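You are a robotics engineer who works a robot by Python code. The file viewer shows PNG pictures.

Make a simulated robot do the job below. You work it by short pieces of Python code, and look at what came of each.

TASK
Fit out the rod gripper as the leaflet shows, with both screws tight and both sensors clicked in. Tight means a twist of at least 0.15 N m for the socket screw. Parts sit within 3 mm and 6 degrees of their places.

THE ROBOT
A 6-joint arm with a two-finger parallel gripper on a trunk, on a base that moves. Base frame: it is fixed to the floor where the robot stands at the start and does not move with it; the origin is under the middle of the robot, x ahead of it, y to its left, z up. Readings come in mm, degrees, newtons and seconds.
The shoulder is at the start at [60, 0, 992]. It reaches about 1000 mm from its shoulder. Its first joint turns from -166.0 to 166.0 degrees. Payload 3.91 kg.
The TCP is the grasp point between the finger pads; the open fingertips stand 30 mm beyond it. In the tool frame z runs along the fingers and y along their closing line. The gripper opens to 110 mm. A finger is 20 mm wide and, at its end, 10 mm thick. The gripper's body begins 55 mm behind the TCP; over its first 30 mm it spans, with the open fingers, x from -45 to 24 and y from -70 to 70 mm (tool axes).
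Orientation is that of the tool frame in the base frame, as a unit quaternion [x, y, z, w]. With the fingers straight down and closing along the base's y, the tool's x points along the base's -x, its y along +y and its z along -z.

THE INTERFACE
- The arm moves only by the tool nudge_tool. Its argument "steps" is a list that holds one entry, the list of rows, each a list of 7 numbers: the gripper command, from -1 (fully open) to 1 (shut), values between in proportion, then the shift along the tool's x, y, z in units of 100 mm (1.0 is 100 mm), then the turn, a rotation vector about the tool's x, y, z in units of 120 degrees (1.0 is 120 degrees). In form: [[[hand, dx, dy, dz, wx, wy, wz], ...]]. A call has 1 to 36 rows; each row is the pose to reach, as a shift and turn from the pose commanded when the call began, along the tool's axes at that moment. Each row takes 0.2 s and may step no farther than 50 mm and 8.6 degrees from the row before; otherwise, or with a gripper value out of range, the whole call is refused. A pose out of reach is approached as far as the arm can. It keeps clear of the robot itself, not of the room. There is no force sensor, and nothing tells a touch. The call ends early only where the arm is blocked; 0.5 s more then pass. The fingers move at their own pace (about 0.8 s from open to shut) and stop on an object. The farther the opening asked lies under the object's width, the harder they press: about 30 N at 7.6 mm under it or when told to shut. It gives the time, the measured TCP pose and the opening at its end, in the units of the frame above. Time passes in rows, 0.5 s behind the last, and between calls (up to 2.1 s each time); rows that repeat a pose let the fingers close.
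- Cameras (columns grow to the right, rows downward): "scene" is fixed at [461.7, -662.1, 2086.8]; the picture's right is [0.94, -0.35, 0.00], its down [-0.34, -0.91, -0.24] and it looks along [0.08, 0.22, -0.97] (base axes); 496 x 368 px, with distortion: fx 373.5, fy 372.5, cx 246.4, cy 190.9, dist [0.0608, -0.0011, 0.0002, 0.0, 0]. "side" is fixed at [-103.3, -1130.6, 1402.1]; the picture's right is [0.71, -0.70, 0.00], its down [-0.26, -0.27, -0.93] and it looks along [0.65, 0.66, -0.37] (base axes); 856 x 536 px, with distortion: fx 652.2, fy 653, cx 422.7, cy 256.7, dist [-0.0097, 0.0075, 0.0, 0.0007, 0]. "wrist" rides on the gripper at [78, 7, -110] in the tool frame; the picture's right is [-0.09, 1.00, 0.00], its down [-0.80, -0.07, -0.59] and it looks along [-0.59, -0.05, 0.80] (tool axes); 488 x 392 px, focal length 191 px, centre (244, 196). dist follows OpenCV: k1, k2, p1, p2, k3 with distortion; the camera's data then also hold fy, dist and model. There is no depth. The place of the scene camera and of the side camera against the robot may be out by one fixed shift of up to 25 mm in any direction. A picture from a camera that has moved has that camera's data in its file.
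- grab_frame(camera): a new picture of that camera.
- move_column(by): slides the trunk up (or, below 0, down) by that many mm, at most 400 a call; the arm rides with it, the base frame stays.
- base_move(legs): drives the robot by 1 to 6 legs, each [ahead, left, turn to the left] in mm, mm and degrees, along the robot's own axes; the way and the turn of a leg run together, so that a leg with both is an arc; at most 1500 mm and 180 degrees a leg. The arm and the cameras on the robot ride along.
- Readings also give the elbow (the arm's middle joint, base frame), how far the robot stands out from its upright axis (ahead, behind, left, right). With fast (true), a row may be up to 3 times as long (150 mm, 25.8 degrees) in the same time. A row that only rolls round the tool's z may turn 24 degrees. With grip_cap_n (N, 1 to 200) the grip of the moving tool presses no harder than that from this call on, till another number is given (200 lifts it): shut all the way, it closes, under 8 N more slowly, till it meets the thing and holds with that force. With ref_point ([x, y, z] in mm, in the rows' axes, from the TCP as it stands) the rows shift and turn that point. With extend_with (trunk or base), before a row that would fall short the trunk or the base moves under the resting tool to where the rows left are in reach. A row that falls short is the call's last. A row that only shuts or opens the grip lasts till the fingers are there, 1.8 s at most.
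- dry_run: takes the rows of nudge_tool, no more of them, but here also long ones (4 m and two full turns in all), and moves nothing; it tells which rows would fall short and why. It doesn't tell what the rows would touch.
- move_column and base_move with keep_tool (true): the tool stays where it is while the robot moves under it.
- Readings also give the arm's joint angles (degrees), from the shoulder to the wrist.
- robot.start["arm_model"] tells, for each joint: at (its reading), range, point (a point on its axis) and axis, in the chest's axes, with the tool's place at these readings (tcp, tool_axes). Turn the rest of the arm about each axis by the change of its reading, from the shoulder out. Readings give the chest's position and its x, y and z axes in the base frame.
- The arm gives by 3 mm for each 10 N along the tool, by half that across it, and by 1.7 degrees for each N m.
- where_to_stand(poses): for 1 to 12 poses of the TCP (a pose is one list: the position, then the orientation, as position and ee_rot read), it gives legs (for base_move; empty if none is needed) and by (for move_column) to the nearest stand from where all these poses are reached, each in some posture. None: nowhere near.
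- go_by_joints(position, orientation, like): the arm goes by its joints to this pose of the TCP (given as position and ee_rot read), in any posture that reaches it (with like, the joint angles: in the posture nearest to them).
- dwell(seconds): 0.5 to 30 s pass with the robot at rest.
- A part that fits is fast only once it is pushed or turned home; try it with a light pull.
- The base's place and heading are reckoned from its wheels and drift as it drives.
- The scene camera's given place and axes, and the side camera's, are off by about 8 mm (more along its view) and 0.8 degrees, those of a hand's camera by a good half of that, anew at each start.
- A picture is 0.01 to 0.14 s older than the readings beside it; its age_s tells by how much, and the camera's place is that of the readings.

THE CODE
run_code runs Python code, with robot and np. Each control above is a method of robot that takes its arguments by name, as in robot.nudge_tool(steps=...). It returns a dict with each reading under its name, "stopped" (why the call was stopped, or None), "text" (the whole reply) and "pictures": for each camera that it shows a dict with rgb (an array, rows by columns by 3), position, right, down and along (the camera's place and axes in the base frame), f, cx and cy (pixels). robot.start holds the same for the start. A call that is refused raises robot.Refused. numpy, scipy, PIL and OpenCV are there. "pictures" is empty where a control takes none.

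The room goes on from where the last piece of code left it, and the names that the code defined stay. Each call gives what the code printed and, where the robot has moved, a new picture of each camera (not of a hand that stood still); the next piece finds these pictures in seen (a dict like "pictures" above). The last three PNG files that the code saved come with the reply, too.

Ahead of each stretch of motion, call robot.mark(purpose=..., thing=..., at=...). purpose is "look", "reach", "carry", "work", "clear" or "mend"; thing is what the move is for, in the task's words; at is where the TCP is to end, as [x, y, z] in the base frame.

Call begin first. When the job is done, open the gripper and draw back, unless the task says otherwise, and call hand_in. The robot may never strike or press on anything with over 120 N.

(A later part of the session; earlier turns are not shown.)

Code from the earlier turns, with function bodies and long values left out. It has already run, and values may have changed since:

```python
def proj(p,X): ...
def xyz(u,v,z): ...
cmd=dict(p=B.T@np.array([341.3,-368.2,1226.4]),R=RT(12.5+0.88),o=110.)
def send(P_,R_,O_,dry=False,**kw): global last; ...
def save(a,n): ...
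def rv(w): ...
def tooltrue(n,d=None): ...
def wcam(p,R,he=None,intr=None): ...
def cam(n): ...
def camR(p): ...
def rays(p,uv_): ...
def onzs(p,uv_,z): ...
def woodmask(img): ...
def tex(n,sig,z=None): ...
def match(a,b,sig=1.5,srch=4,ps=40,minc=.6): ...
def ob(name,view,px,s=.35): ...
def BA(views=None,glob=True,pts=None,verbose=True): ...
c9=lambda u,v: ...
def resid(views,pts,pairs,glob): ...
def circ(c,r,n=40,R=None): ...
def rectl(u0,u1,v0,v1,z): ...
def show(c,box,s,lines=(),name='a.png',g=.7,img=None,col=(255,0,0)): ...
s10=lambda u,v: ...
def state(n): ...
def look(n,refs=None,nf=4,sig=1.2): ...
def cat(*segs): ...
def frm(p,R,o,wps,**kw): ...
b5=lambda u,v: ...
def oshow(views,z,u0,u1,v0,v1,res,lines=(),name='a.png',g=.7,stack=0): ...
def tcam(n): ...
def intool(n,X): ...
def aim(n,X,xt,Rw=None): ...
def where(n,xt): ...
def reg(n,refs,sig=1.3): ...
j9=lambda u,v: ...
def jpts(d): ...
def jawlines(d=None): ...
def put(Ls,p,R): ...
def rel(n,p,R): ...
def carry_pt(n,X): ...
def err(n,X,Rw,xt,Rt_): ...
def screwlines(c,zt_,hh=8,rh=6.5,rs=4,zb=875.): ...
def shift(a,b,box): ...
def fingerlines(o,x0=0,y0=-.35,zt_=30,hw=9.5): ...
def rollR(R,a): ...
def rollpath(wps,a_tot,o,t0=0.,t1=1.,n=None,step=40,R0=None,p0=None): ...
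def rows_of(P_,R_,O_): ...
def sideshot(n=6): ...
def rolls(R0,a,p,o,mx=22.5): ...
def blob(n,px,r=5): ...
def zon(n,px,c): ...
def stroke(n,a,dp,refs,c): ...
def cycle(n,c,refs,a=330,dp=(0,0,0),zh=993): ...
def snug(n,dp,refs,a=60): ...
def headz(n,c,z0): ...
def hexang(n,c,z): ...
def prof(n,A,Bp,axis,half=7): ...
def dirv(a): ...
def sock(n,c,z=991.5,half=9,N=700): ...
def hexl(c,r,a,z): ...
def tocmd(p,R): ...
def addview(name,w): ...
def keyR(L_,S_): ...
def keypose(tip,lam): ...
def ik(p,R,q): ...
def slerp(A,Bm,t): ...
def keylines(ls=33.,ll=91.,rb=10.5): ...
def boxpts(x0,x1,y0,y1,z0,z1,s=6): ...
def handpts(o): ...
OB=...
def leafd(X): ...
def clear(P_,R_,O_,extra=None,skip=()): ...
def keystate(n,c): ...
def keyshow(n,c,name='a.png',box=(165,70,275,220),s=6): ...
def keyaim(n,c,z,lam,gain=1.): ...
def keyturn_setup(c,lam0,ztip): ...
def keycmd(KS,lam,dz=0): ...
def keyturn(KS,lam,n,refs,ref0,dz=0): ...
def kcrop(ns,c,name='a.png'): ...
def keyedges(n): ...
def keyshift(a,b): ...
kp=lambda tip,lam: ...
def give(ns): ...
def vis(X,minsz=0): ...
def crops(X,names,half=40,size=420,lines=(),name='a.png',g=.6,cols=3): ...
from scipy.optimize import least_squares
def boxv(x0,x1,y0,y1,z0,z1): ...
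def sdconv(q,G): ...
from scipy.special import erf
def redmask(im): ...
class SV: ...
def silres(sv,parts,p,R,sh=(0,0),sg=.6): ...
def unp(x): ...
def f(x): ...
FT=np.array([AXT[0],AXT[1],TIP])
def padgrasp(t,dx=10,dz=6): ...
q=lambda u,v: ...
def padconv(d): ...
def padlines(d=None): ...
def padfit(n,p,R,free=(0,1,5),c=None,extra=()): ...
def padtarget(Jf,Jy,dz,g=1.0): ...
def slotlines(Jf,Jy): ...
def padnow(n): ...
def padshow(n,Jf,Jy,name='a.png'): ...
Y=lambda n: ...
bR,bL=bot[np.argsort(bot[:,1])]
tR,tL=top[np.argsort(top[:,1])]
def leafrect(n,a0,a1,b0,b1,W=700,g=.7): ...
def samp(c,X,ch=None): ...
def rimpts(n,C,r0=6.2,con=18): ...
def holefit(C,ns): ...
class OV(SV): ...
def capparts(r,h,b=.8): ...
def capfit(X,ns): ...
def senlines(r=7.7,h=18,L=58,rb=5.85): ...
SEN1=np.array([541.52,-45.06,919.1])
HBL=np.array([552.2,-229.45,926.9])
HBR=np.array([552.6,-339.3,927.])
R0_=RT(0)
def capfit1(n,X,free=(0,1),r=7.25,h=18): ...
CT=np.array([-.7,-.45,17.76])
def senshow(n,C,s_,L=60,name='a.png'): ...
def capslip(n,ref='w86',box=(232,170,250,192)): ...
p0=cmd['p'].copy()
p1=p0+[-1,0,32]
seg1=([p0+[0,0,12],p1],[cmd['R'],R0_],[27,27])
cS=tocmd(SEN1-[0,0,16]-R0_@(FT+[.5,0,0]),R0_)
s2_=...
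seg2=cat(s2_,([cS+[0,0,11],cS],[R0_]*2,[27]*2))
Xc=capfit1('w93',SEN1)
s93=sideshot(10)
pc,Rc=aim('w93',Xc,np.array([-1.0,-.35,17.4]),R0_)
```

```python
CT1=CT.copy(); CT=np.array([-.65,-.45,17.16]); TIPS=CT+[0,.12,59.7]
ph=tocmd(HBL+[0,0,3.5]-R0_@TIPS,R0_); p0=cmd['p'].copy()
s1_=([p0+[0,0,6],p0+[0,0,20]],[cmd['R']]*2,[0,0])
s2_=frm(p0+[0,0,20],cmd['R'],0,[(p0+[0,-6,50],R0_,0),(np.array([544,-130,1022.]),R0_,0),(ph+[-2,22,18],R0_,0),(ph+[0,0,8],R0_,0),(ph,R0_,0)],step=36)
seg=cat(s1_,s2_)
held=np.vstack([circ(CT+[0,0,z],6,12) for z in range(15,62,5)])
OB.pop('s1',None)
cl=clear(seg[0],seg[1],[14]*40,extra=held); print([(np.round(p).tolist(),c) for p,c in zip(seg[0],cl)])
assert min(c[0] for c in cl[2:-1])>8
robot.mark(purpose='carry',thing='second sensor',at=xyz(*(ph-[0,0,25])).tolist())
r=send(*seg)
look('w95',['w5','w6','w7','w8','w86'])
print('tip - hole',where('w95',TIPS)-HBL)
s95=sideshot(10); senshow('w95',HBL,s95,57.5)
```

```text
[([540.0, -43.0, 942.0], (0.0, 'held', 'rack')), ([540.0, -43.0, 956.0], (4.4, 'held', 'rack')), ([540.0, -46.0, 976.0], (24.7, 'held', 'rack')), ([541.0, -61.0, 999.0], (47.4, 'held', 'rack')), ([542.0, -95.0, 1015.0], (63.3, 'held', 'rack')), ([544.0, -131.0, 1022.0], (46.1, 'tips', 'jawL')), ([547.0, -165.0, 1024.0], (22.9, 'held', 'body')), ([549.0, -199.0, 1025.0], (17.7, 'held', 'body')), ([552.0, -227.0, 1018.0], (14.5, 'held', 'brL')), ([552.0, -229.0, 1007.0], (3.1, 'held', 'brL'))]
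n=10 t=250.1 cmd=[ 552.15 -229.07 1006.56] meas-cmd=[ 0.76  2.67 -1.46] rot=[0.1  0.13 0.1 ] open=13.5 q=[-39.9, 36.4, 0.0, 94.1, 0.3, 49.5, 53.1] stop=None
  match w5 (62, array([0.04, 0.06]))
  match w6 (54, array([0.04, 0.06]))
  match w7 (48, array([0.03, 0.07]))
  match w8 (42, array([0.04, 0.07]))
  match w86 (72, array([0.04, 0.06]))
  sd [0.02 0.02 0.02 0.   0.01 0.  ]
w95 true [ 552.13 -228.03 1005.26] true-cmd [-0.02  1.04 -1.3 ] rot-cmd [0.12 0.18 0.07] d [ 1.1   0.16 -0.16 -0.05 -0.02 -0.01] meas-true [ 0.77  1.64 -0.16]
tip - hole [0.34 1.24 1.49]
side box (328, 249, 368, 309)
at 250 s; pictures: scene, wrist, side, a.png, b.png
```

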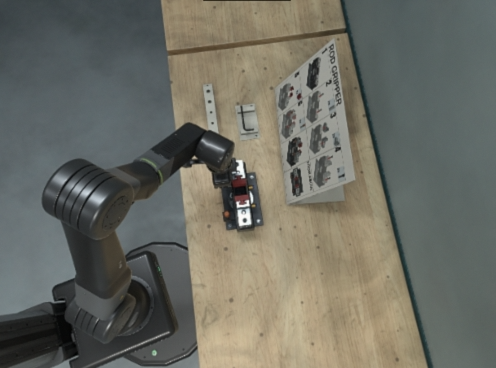

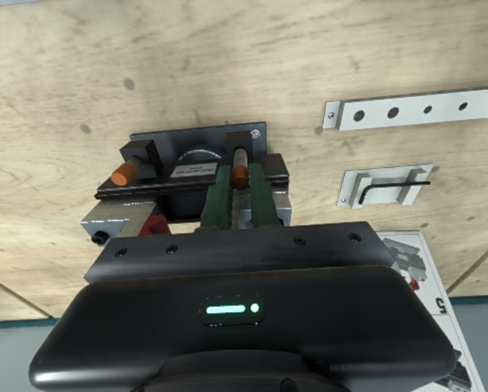

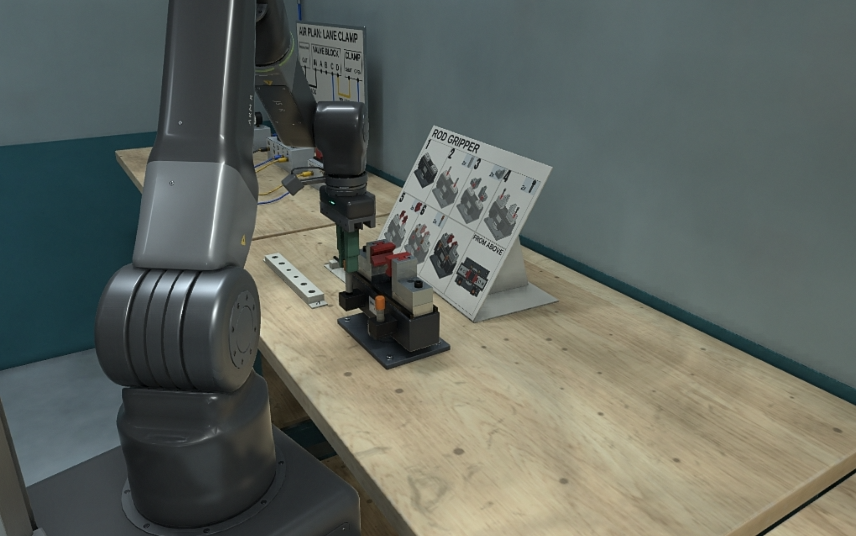

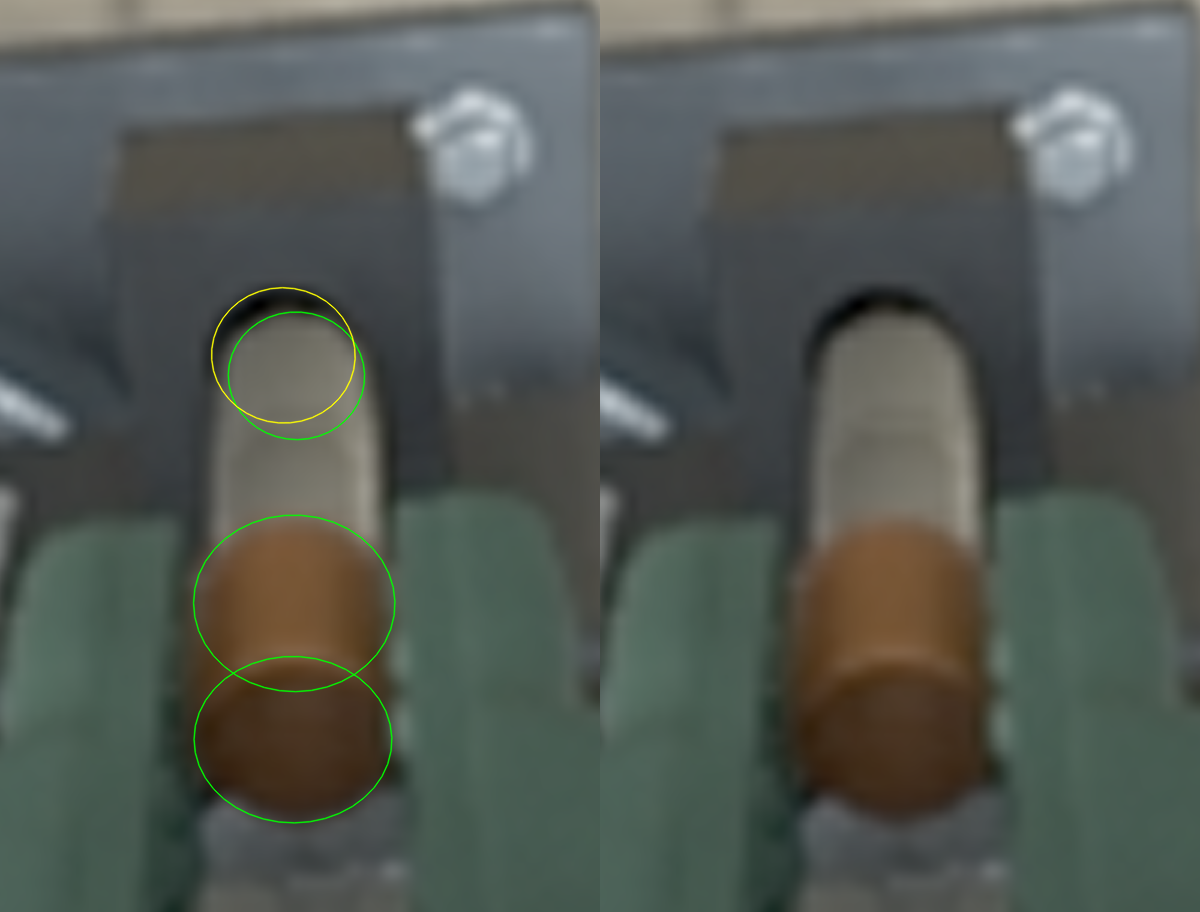

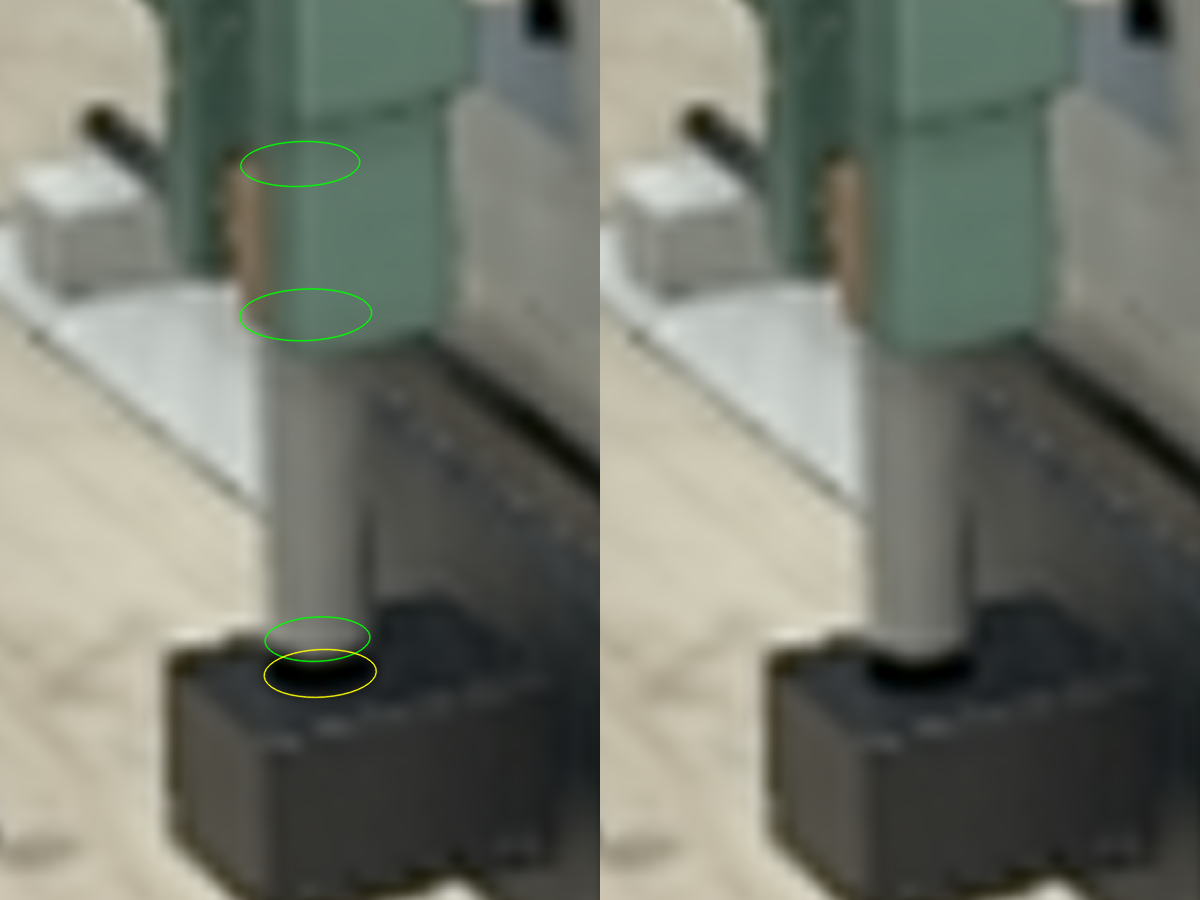

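```python
TIPS=CT+[0,-.1,59.7]
pc,Rc=aim('w95',HBL,TIPS,R0_); print(pc-cmd['p'])
r=send([pc+[0,0,k] for k in (1,-1,-3.5,-6.5)],[Rc]*4,[0]*4)
look('w96',['w95','w6','w7','w8'])
print('tip - hole',where('w96',TIPS)-HBL)
s96=sideshot(8); senshow('w96',HBL,s96,57.5)
```

```text
[-0.58 -0.87 -1.5 ]
n=4 t=251.1 cmd=[ 551.57 -229.94  998.56] meas-cmd=[-0.28  1.14  2.64] rot=[ 0.15 -0.16  0.17] open=13.5 q=[-40.0, 36.6, 0.0, 94.7, -0.3, 48.3, 53.6] stop=None
  match w95 (108, array([0.02, 0.04]))
  match w6 (55, array([0.04, 0.04]))
  match w7 (48, array([0.03, 0.07]))
  match w8 (42, array([0.05, 0.07]))
  sd [0.01 0.01 0.01 0.   0.   0.  ]
w96 true [ 551.99 -229.76 1001.16] true-cmd [0.42 0.17 2.59] rot-cmd [ 0.17 -0.14  0.14] d [ 0.03  1.32  0.26  0.03 -0.02 -0.04] meas-true [-0.7   0.96  0.04]
tip - hole [ 0.87 -0.79 -2.6 ]
side box (328, 249, 368, 309)
at 251 s; pictures: scene, wrist, side, a.png, b.png
```

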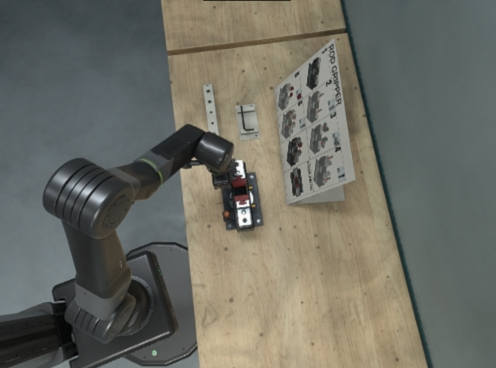

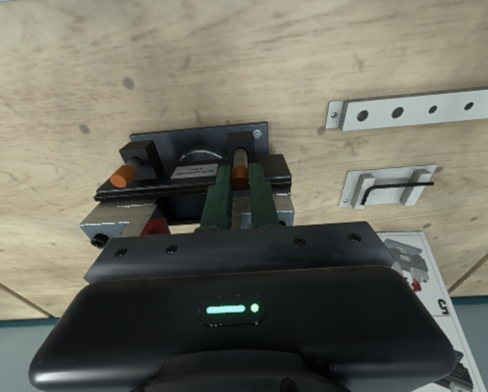

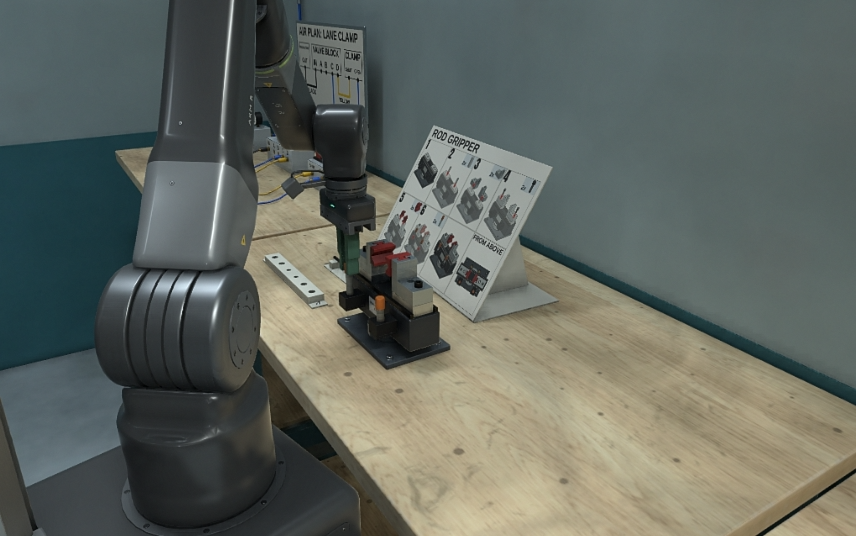

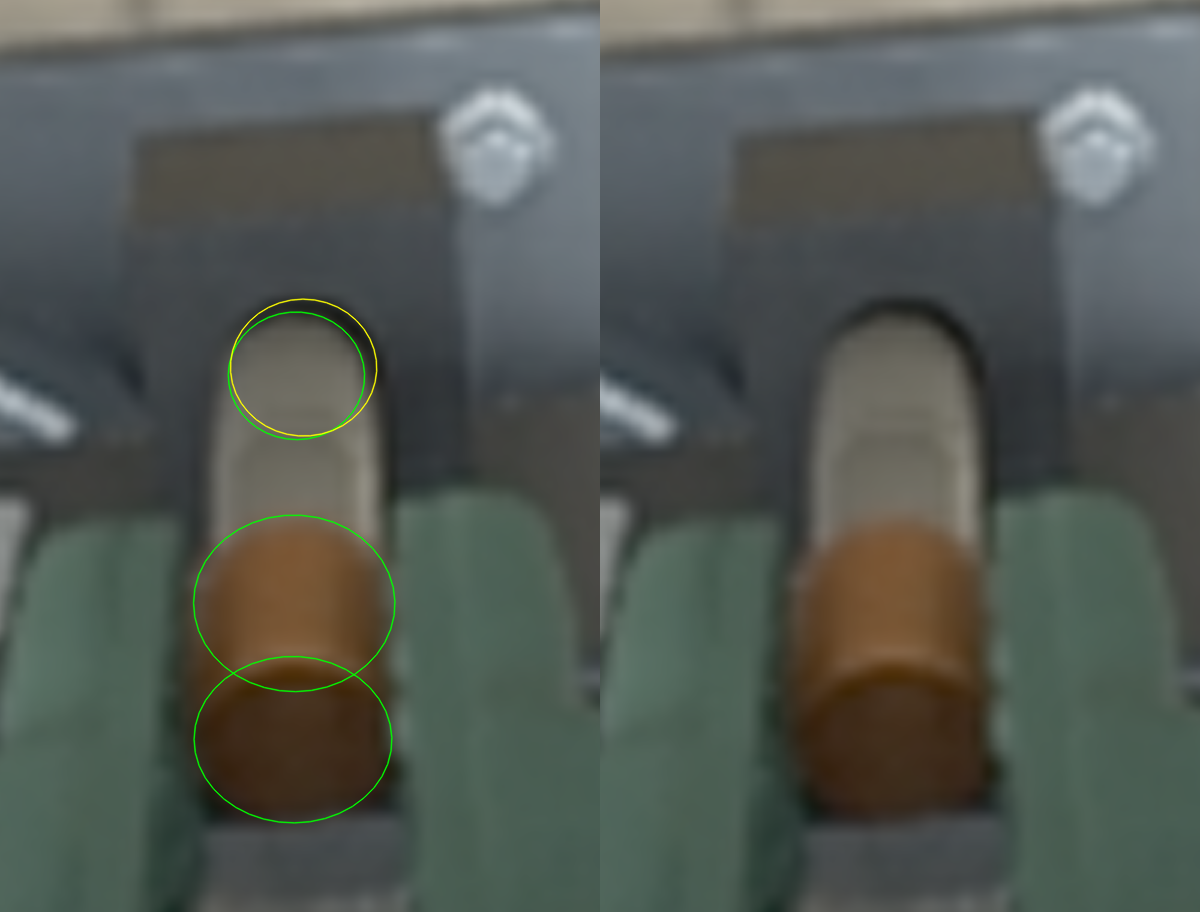

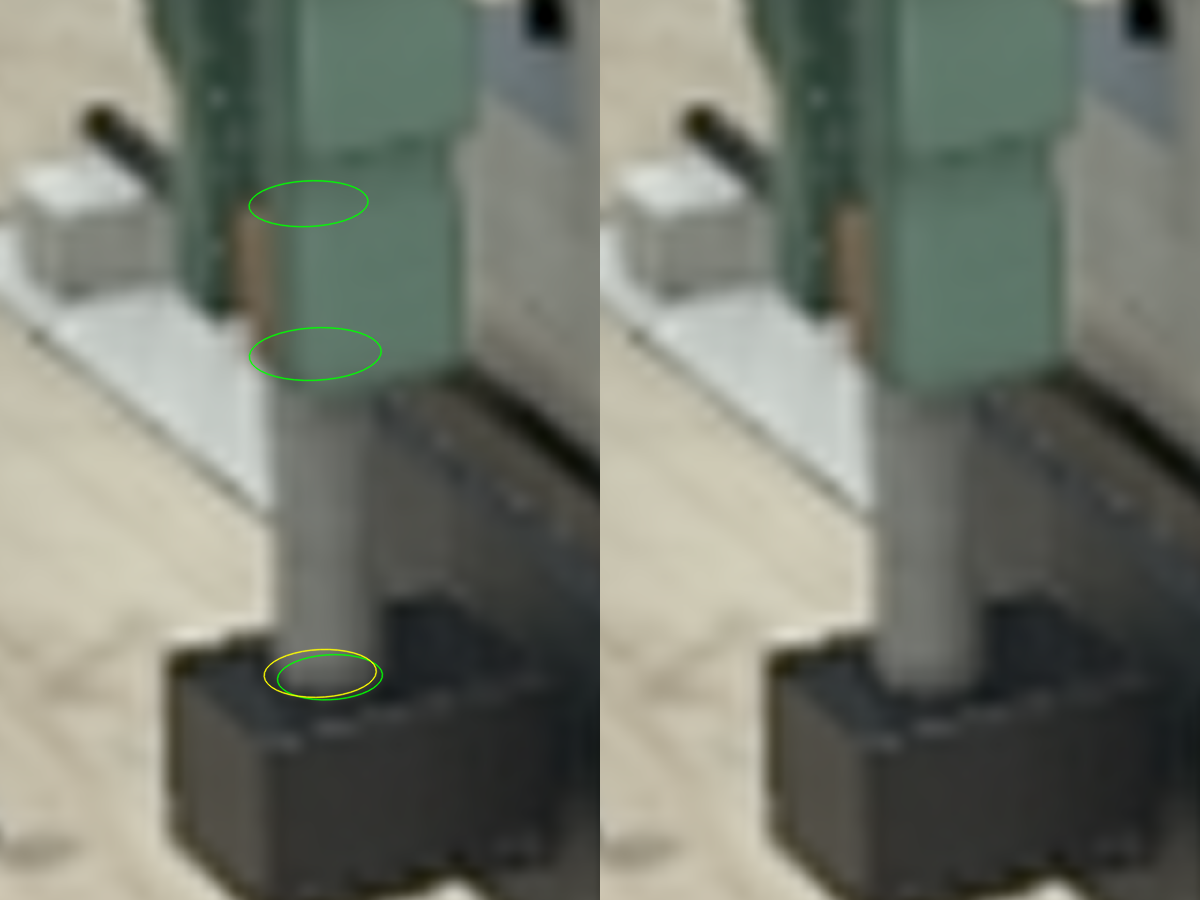

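```python
p0=cmd['p'].copy(); Rc=cmd['R']; d=np.array([-.8,.7,0])
r=send([p0+.5*d+[0,0,1.5],p0+d+[0,0,1.2],p0+d-[0,0,1.5],p0+d-[0,0,4.5]],[Rc]*4,[0]*4)
look('w97',['w96','w6','w7','w8'])
print('tip - hole',where('w97',TIPS)-HBL)
for n in ('w95','w97'): print(n,np.round(Y(n)[160:194,238:243].mean(1)).astype(int))
s97=sideshot(8); senshow('w97',HBL,s97,57.5)
```

```text
n=4 t=252.2 cmd=[ 550.77 -229.24  994.06] meas-cmd=[ 0.87  0.72 -0.86] rot=[ 0.27 -0.15  0.05] open=13.5 q=[-40.1, 37.2, 0.0, 95.2, -0.2, 47.2, 53.6] stop=None
  match w96 (100, array([0.03, 0.04]))
  match w6 (51, array([0.04, 0.05]))
  match w7 (44, array([0.05, 0.07]))
  match w8 (38, array([0.05, 0.07]))
  sd [0.02 0.01 0.01 0.   0.01 0.  ]
w97 true [ 550.71 -229.62  994.66] true-cmd [-0.06 -0.38  0.59] rot-cmd [ 0.31 -0.12  0.13] d [ 1.38 -0.33  0.48 -0.05 -0.07  0.03] meas-true [ 0.93  1.1  -1.46]
tip - hole [-0.44 -0.46 -9.1 ]
w95 [63 65 67 69 69 59 51 50 49 48 48 47 47 47 47 50 53 34 24 23 23 23 21 21 20 19 17 17 15 15 25 34 33 29]
w97 [52 52 55 56 57 55 52 51 52 52 52 51 50 50 50 54 57 34 19 19 20 19 18 18 17 16 15 15 15 14 11 10  8  6]
side box (328, 249, 368, 309)
at 252 s; pictures: scene, wrist, side, a.png, b.png
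```

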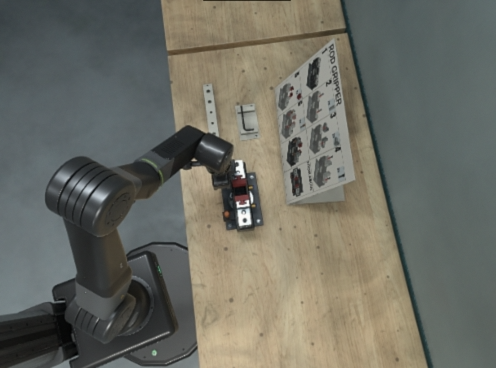

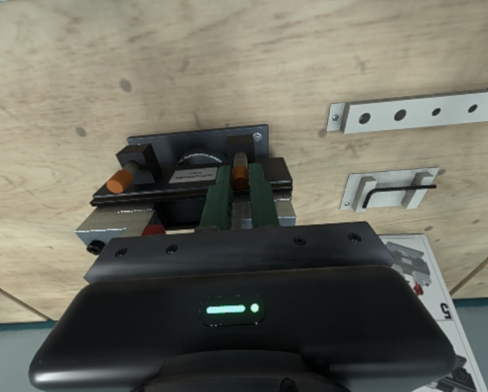

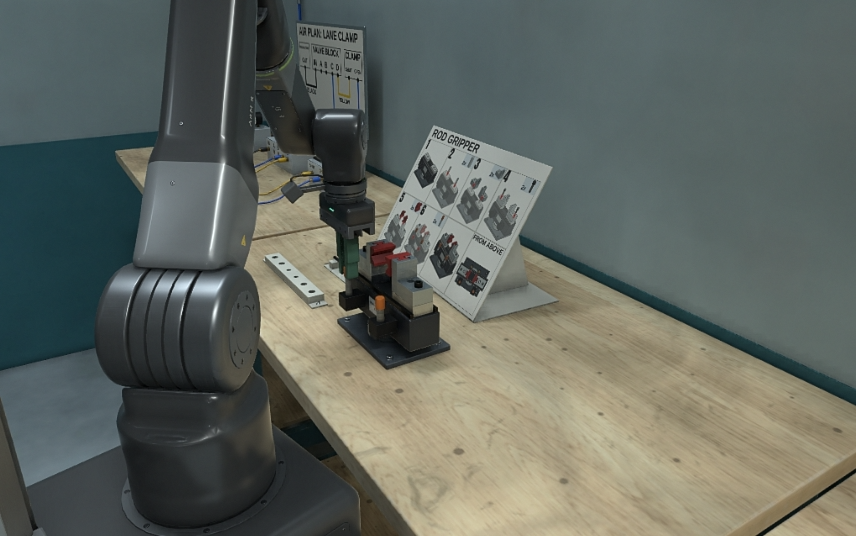

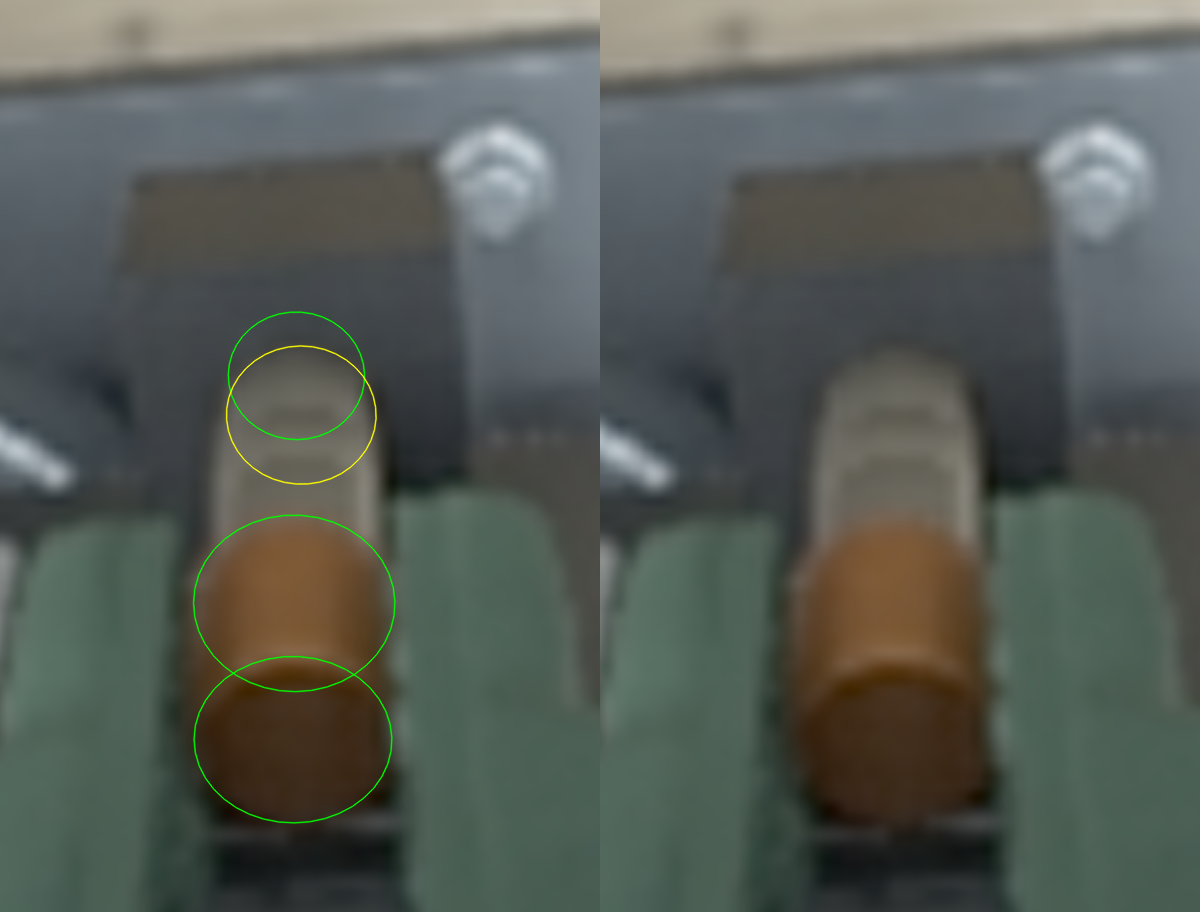

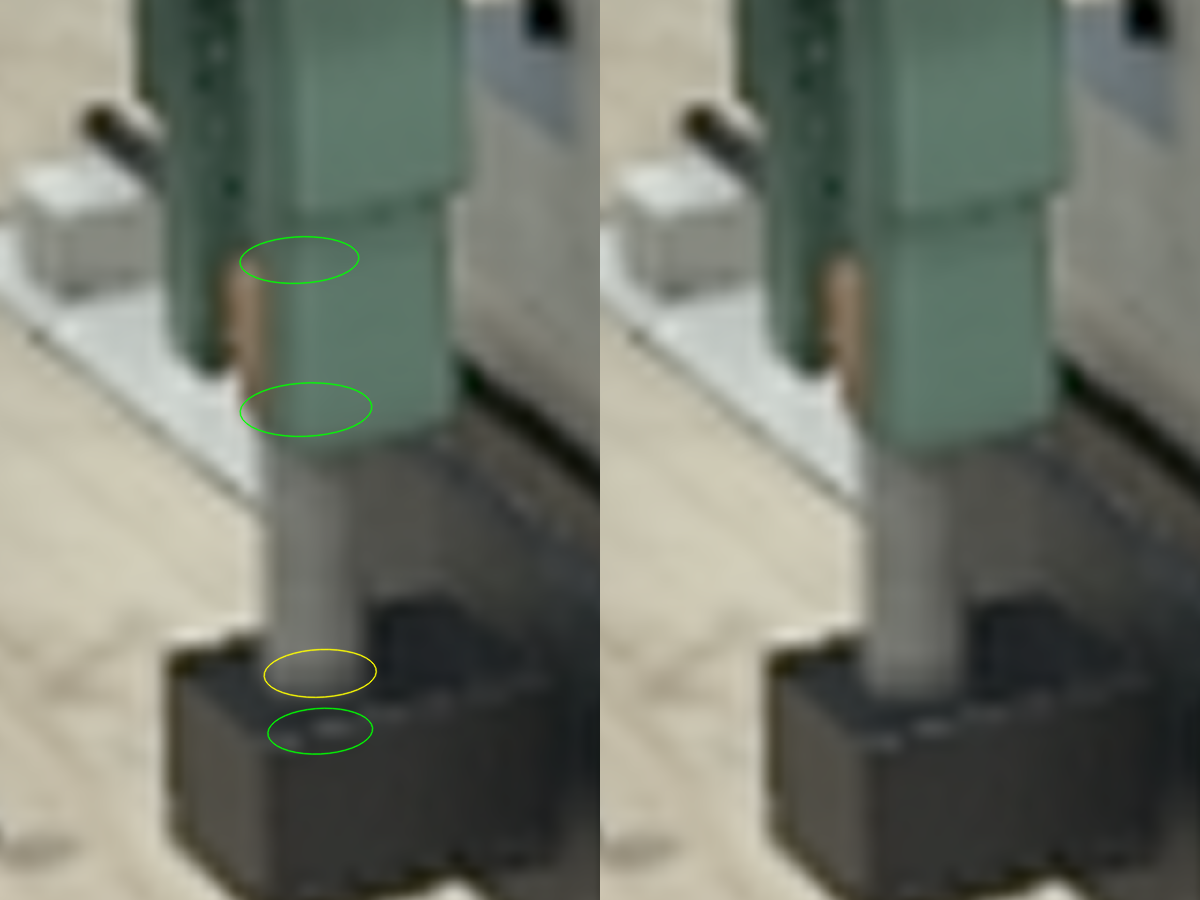

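```python
p0=cmd['p']+[.45,.45,0]; Rc=cmd['R']
robot.mark(purpose='work',thing='second sensor',at=xyz(p0[0],p0[1],981.8).tolist())
r=send([np.r_[p0[:2],z] for z in (991.5,988,984.5,981.5,978.5,976,973.8)],[Rc]*7,[0]*7)
look('w98',['w97','w96','w7','w8'])
print('tip - hole',where('w98',TIPS)-HBL,'cap top above bracket',where('w98',CT)[2]-HBL[2])
for n in ('w97','w98'): print(n,np.round(Y(n)[160:194,238:243].mean(1)).astype(int))
s98=sideshot(8); senshow('w98',HBL,s98,57.5)
```

```text
n=7 t=253.8 cmd=[ 551.22 -228.79  973.8 ] meas-cmd=[ 0.16 -0.41  9.7 ] rot=[ 0.14 -0.05  0.17] open=13.5 q=[-40.0, 38.9, 0.0, 95.1, -0.1, 45.9, 53.5] stop=None
  match w97 (87, array([0.02, 0.04]))
  match w96 (87, array([0.02, 0.04]))
  match w7 (42, array([0.04, 0.04]))
  match w8 (35, array([0.05, 0.05]))
  sd [0.01 0.01 0.01 0.   0.01 0.  ]
w98 true [ 551.38 -229.27  982.39] true-cmd [ 0.16 -0.48  8.59] rot-cmd [0.15 0.04 0.14] d [ 0.35  0.84  0.44 -0.06 -0.02 -0.08] meas-true [-0.    0.08  1.11]
tip - hole [  0.02  -0.33 -21.37] cap top above bracket 38.32726285281376
w97 [52 52 55 56 57 55 52 51 52 52 52 51 50 50 50 54 57 34 19 19 20 19 18 18 17 16 15 15 15 14 11 10  8  6]
w98 [31 36 39 42 44 49 50 50 50 50 51 50 49 49 49 53 56 32 16 15 16 16 14 14 14 13 13 13 12 11 18 31 20  5]
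side box (328, 249, 368, 309)
at 254 s; pictures: scene, wrist, side, a.png, b.png
```

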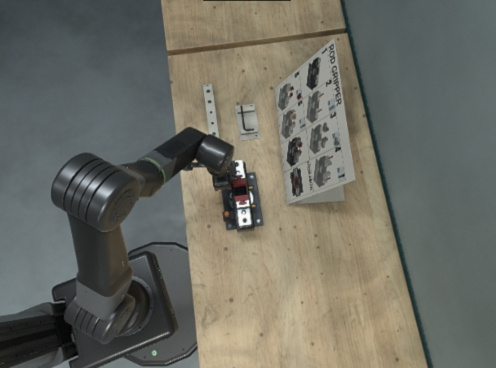

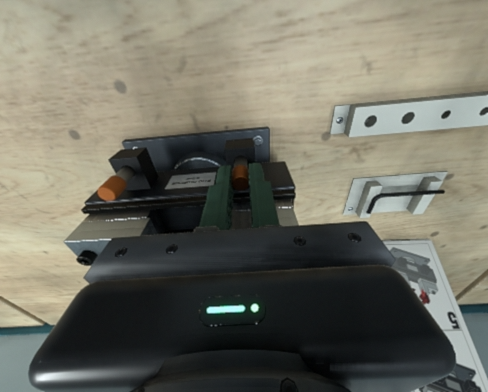

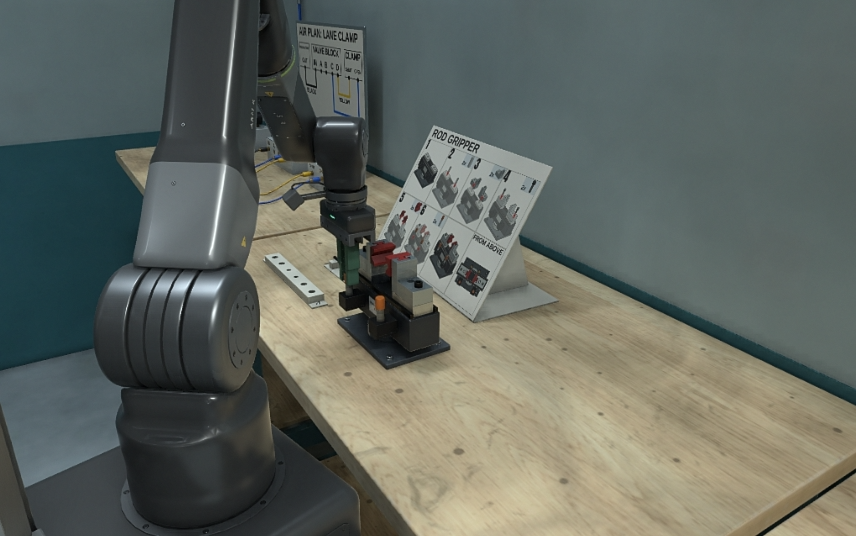

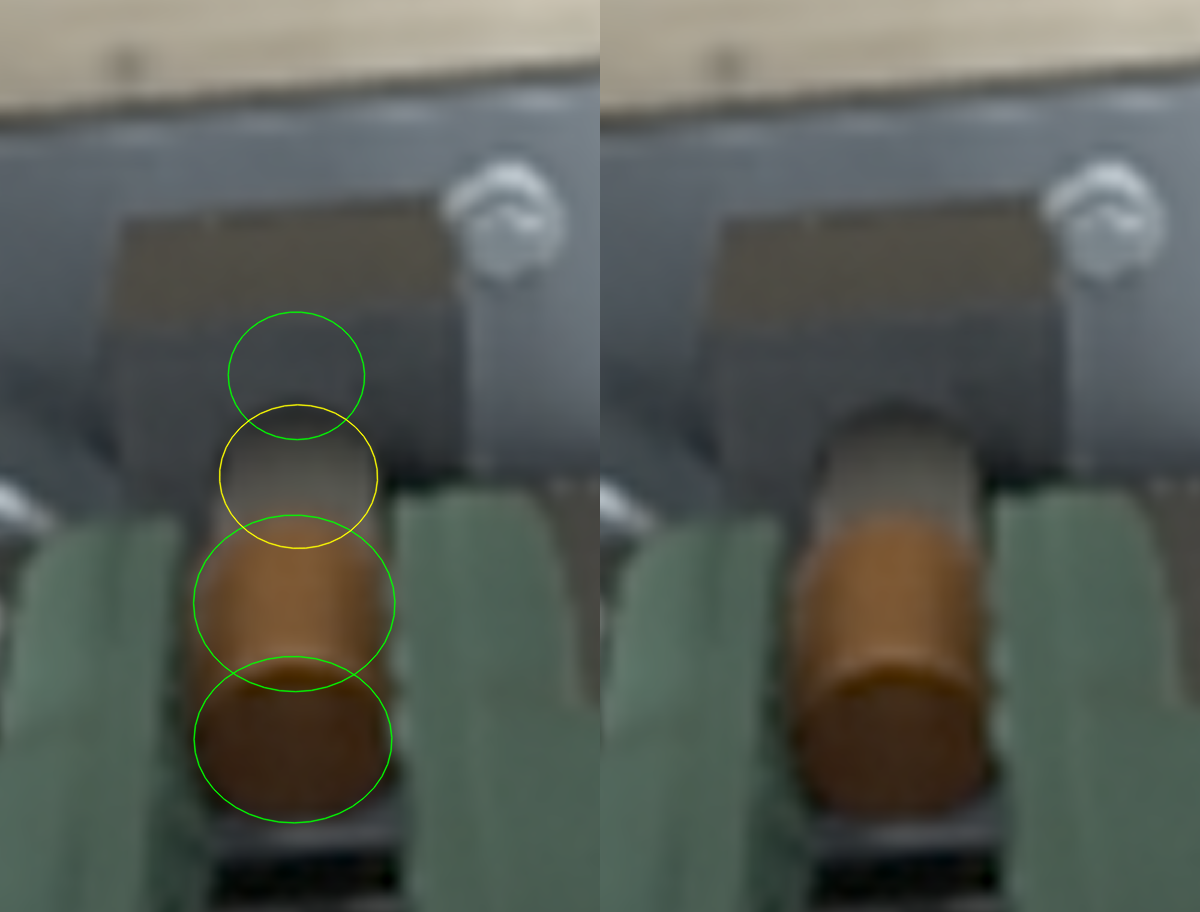

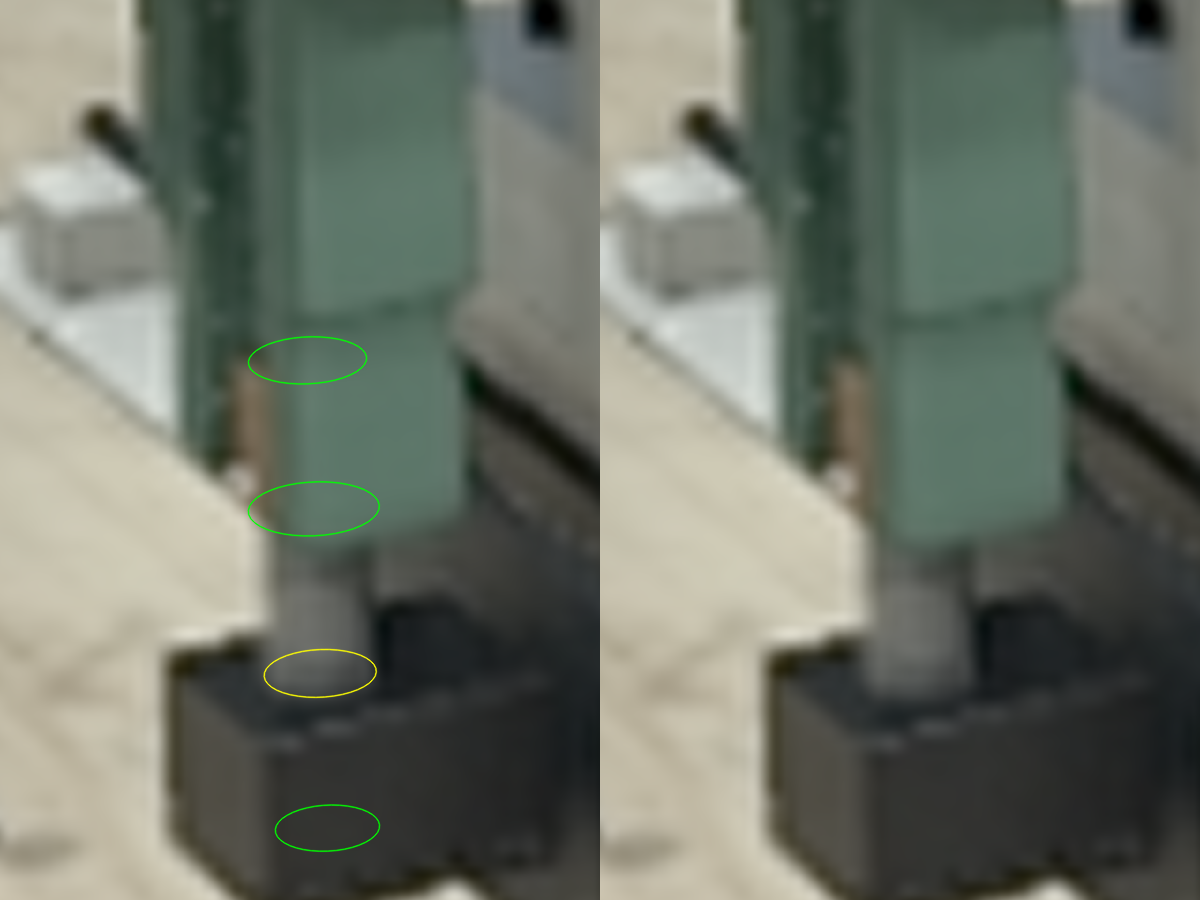

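```python
p0=cmd['p'].copy(); Rc=cmd['R']
r=send([np.r_[p0[:2],z] for z in (978.5,982,984.5)],[Rc]*3,[0]*3)
look('w99',['w98','w97','w7','w8'])
print('cap top above bracket',where('w99',CT)[2]-HBL[2])
for n in ('w98','w99'): print(n,np.round(Y(n)[160:194,238:243].mean(1)).astype(int))
```

```text
n=3 t=254.9 cmd=[ 551.22 -228.79  984.5 ] meas-cmd=[-0.08  0.67 -0.5 ] rot=[ 0.04 -0.18  0.05] open=13.4 q=[-40.3, 38.3, 0.0, 95.2, -0.5, 46.3, 54.0] stop=None
  match w98 (88, array([0.02, 0.03]))
  match w97 (90, array([0.03, 0.03]))
  match w7 (42, array([0.03, 0.04]))
  match w8 (35, array([0.03, 0.06]))
  sd [0.01 0.01 0.01 0.   0.   0.  ]
w99 true [ 550.8  -228.72  985.83] true-cmd [-0.41  0.06  1.33] rot-cmd [-0.02 -0.13  0.07] d [ 0.51  0.75 -0.33 -0.04 -0.04  0.02] meas-true [ 0.34  0.6  -1.83]
cap top above bracket 41.77706549530819
w98 [31 36 39 42 44 49 50 50 50 50 51 50 49 49 49 53 56 32 16 15 16 16 14 14 14 13 13 13 12 11 18 31 20  5]
w99 [46 50 53 53 50 51 51 51 51 51 52 51 51 50 50 54 58 33 15 14 15 14 13 13 13 12 12 11 11 11 10  5  1  1]
at 255 s; pictures: scene, wrist, side
```

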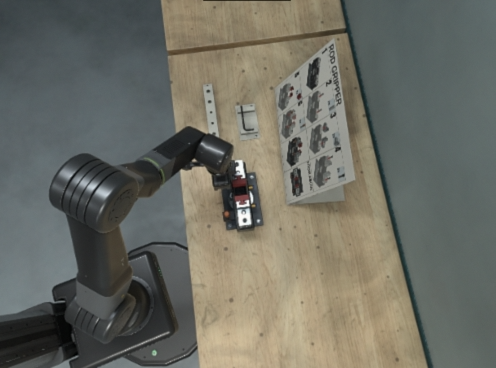

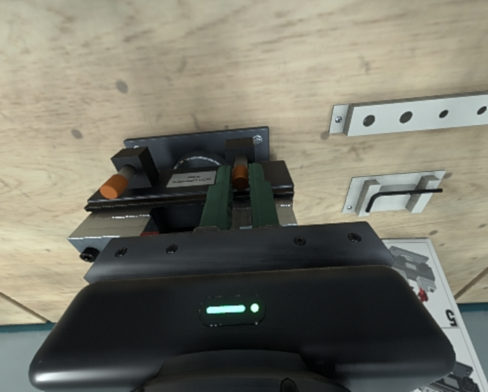

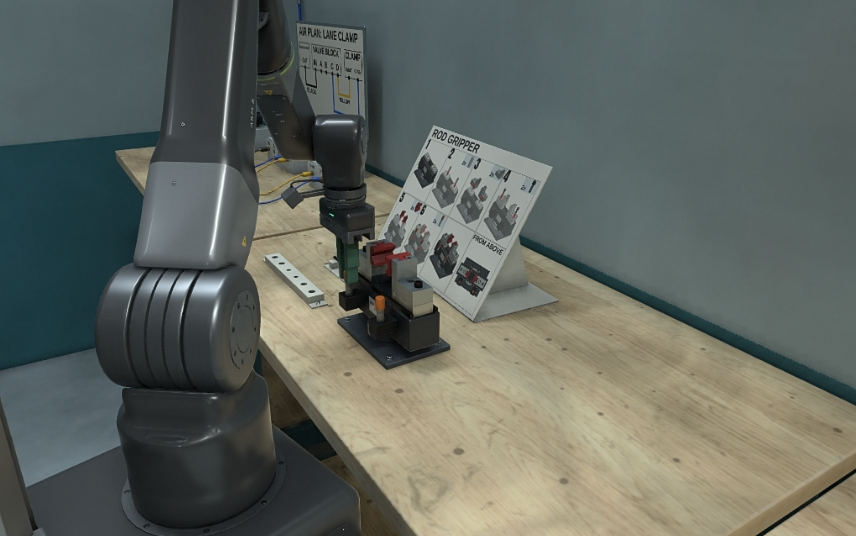

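```python
print([(n,q,s) for n,q,s in sorted(vis(bL+.64*(bR-bL)+.2*(tL-bL)),key=lambda x:-x[2])[:25]])
ims=[leafrect(n,.53,.74,0.08,.36,W=620,g=.6) for n in ('w20','w17','w80','w83')]
save(np.vstack([np.hstack(ims[:2]),np.hstack(ims[2:])]),'a.png'); print(ims[0].shape)
# floor edge depth from wall/floor boundary
def floorfit(n,C):
    c=cam(n); q=proj(c,C)[0]; x0,y0=int(q[0])-10,int(q[1])-10
    gx,gy=np.meshgrid(np.arange(x0,x0+21),np.arange(y0,y0+21)); G=np.c_[gx.ravel(),gy.ravel()].astype(float); y=(c['rgb']@[.299,.587,.114])[y0:y0+21,x0:x0+21].ravel()
    def m(x):
        C_=C+[x[0],x[1],0]; st=lambda d:.5-.5*erf(d/x[7]/2**.5)
        d0=sdconv(proj(c,circ(C_,x[2],48)[:-1]),G); d1=sdconv(proj(c,circ(C_-[0,0,x[3]],x[2],48)[:-1]),G)
        return x[4]+(x[5]-x[4])*st(d0)+(x[6]-x[5])*st(np.maximum(d0,d1))
    s=least_squares(lambda x:m(x)-y,[0,0,6.25,18,np.median(y),y.min(),np.median(y)*.7,.6]); print(n,np.round(s.x,2),np.std(s.fun).round(2))
for n in ('w5','w6','w7','w8','w80','w81','w82','w83'): floorfit(n,HBL)
for n in ('w12','w13','w14','w71','w77'): floorfit(n,HBR)
```

```text
[('w34', array([421.,   6.]), np.float64(1.23)), ('w35', array([422.,   5.]), np.float64(1.23)), ('w35b', array([422.,   5.]), np.float64(1.23)), ('w32', array([419.,   7.]), np.float64(1.22)), ('w36', array([416.,   6.]), np.float64(1.22)), ('w30', array([418.,   7.]), np.float64(1.21)), ('w20', array([450.,  68.]), np.float64(1.17)), ('w38', array([411.,   6.]), np.float64(1.17)), ('w82', array([444.,  12.]), np.float64(1.17)), ('w19', array([443.,  69.]), np.float64(1.13)), ('w18', array([432.,  69.]), np.float64(1.07)), ('w17', array([424.,  71.]), np.float64(1.04)), ('w81', array([422.,  16.]), np.float64(1.04)), ('w80', array([416.,  16.]), np.float64(1.01)), ('w54', array([108., 293.]),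 np.float64(0.98)), ('w52', array([100., 289.]), np.float64(0.96)), ('w53', array([107., 292.]), np.float64(0.96)), ('w83', array([408.,  19.]), np.float64(0.96)), ('w55', array([133., 281.]), np.float64(0.88)), ('w49', array([130., 217.]), np.float64(0.86)), ('w56', array([144., 275.]), np.float64(0.83)), ('w57', array([154., 269.]), np.float64(0.79)), ('w59', array([160., 264.]), np.float64(0.77)), ('w58', array([165., 260.]), np.float64(0.75)), ('w3', array([ 94., 337.]), np.float64(0.66))]
(601, 620, 3)
w5 [-0.04 -0.    6.43 15.76 50.22  4.8  24.16  0.5 ] 4.11
w6 [-0.02  0.03  6.46 15.79 49.92  3.83 22.52  0.49] 4.42
w7 [-0.1  -0.04  6.45 15.41 49.76  3.14 24.68  0.48] 5.05
w8 [-0.06 -0.05  6.49 16.78 49.62  4.22 26.44  0.48] 4.54
w80 [ 0.21  0.12  6.3  17.33 65.41 -0.12 30.2   0.66] 12.75
w81 [ 0.24  0.06  6.22 16.34 64.55 -0.12 32.95  0.63] 8.84
w82 [ 0.2   0.07  6.26 17.63 64.39  0.65 32.57  0.62] 7.48
w83 [ 0.24  0.11  6.28 17.32 71.36 -0.89 34.01  0.73] 16.12
w12 [-0.    0.04  6.43 16.21 57.05  5.71 26.91  0.52] 5.97
w13 [-0.07 -0.    6.46 15.86 54.63  4.43 26.75  0.5 ] 6.27
w14 [-0.01  0.03  6.47 17.08 51.44  5.33 22.6   0.53] 5.85
w71 [ 0.17  0.01  6.27 22.81 61.46  2.31 10.38  0.62] 2.16
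w77 [ 0.21  0.01  6.24 19.23 61.96  1.76 14.35  0.59] 2.97
at 255 s; pictures: a.png
```

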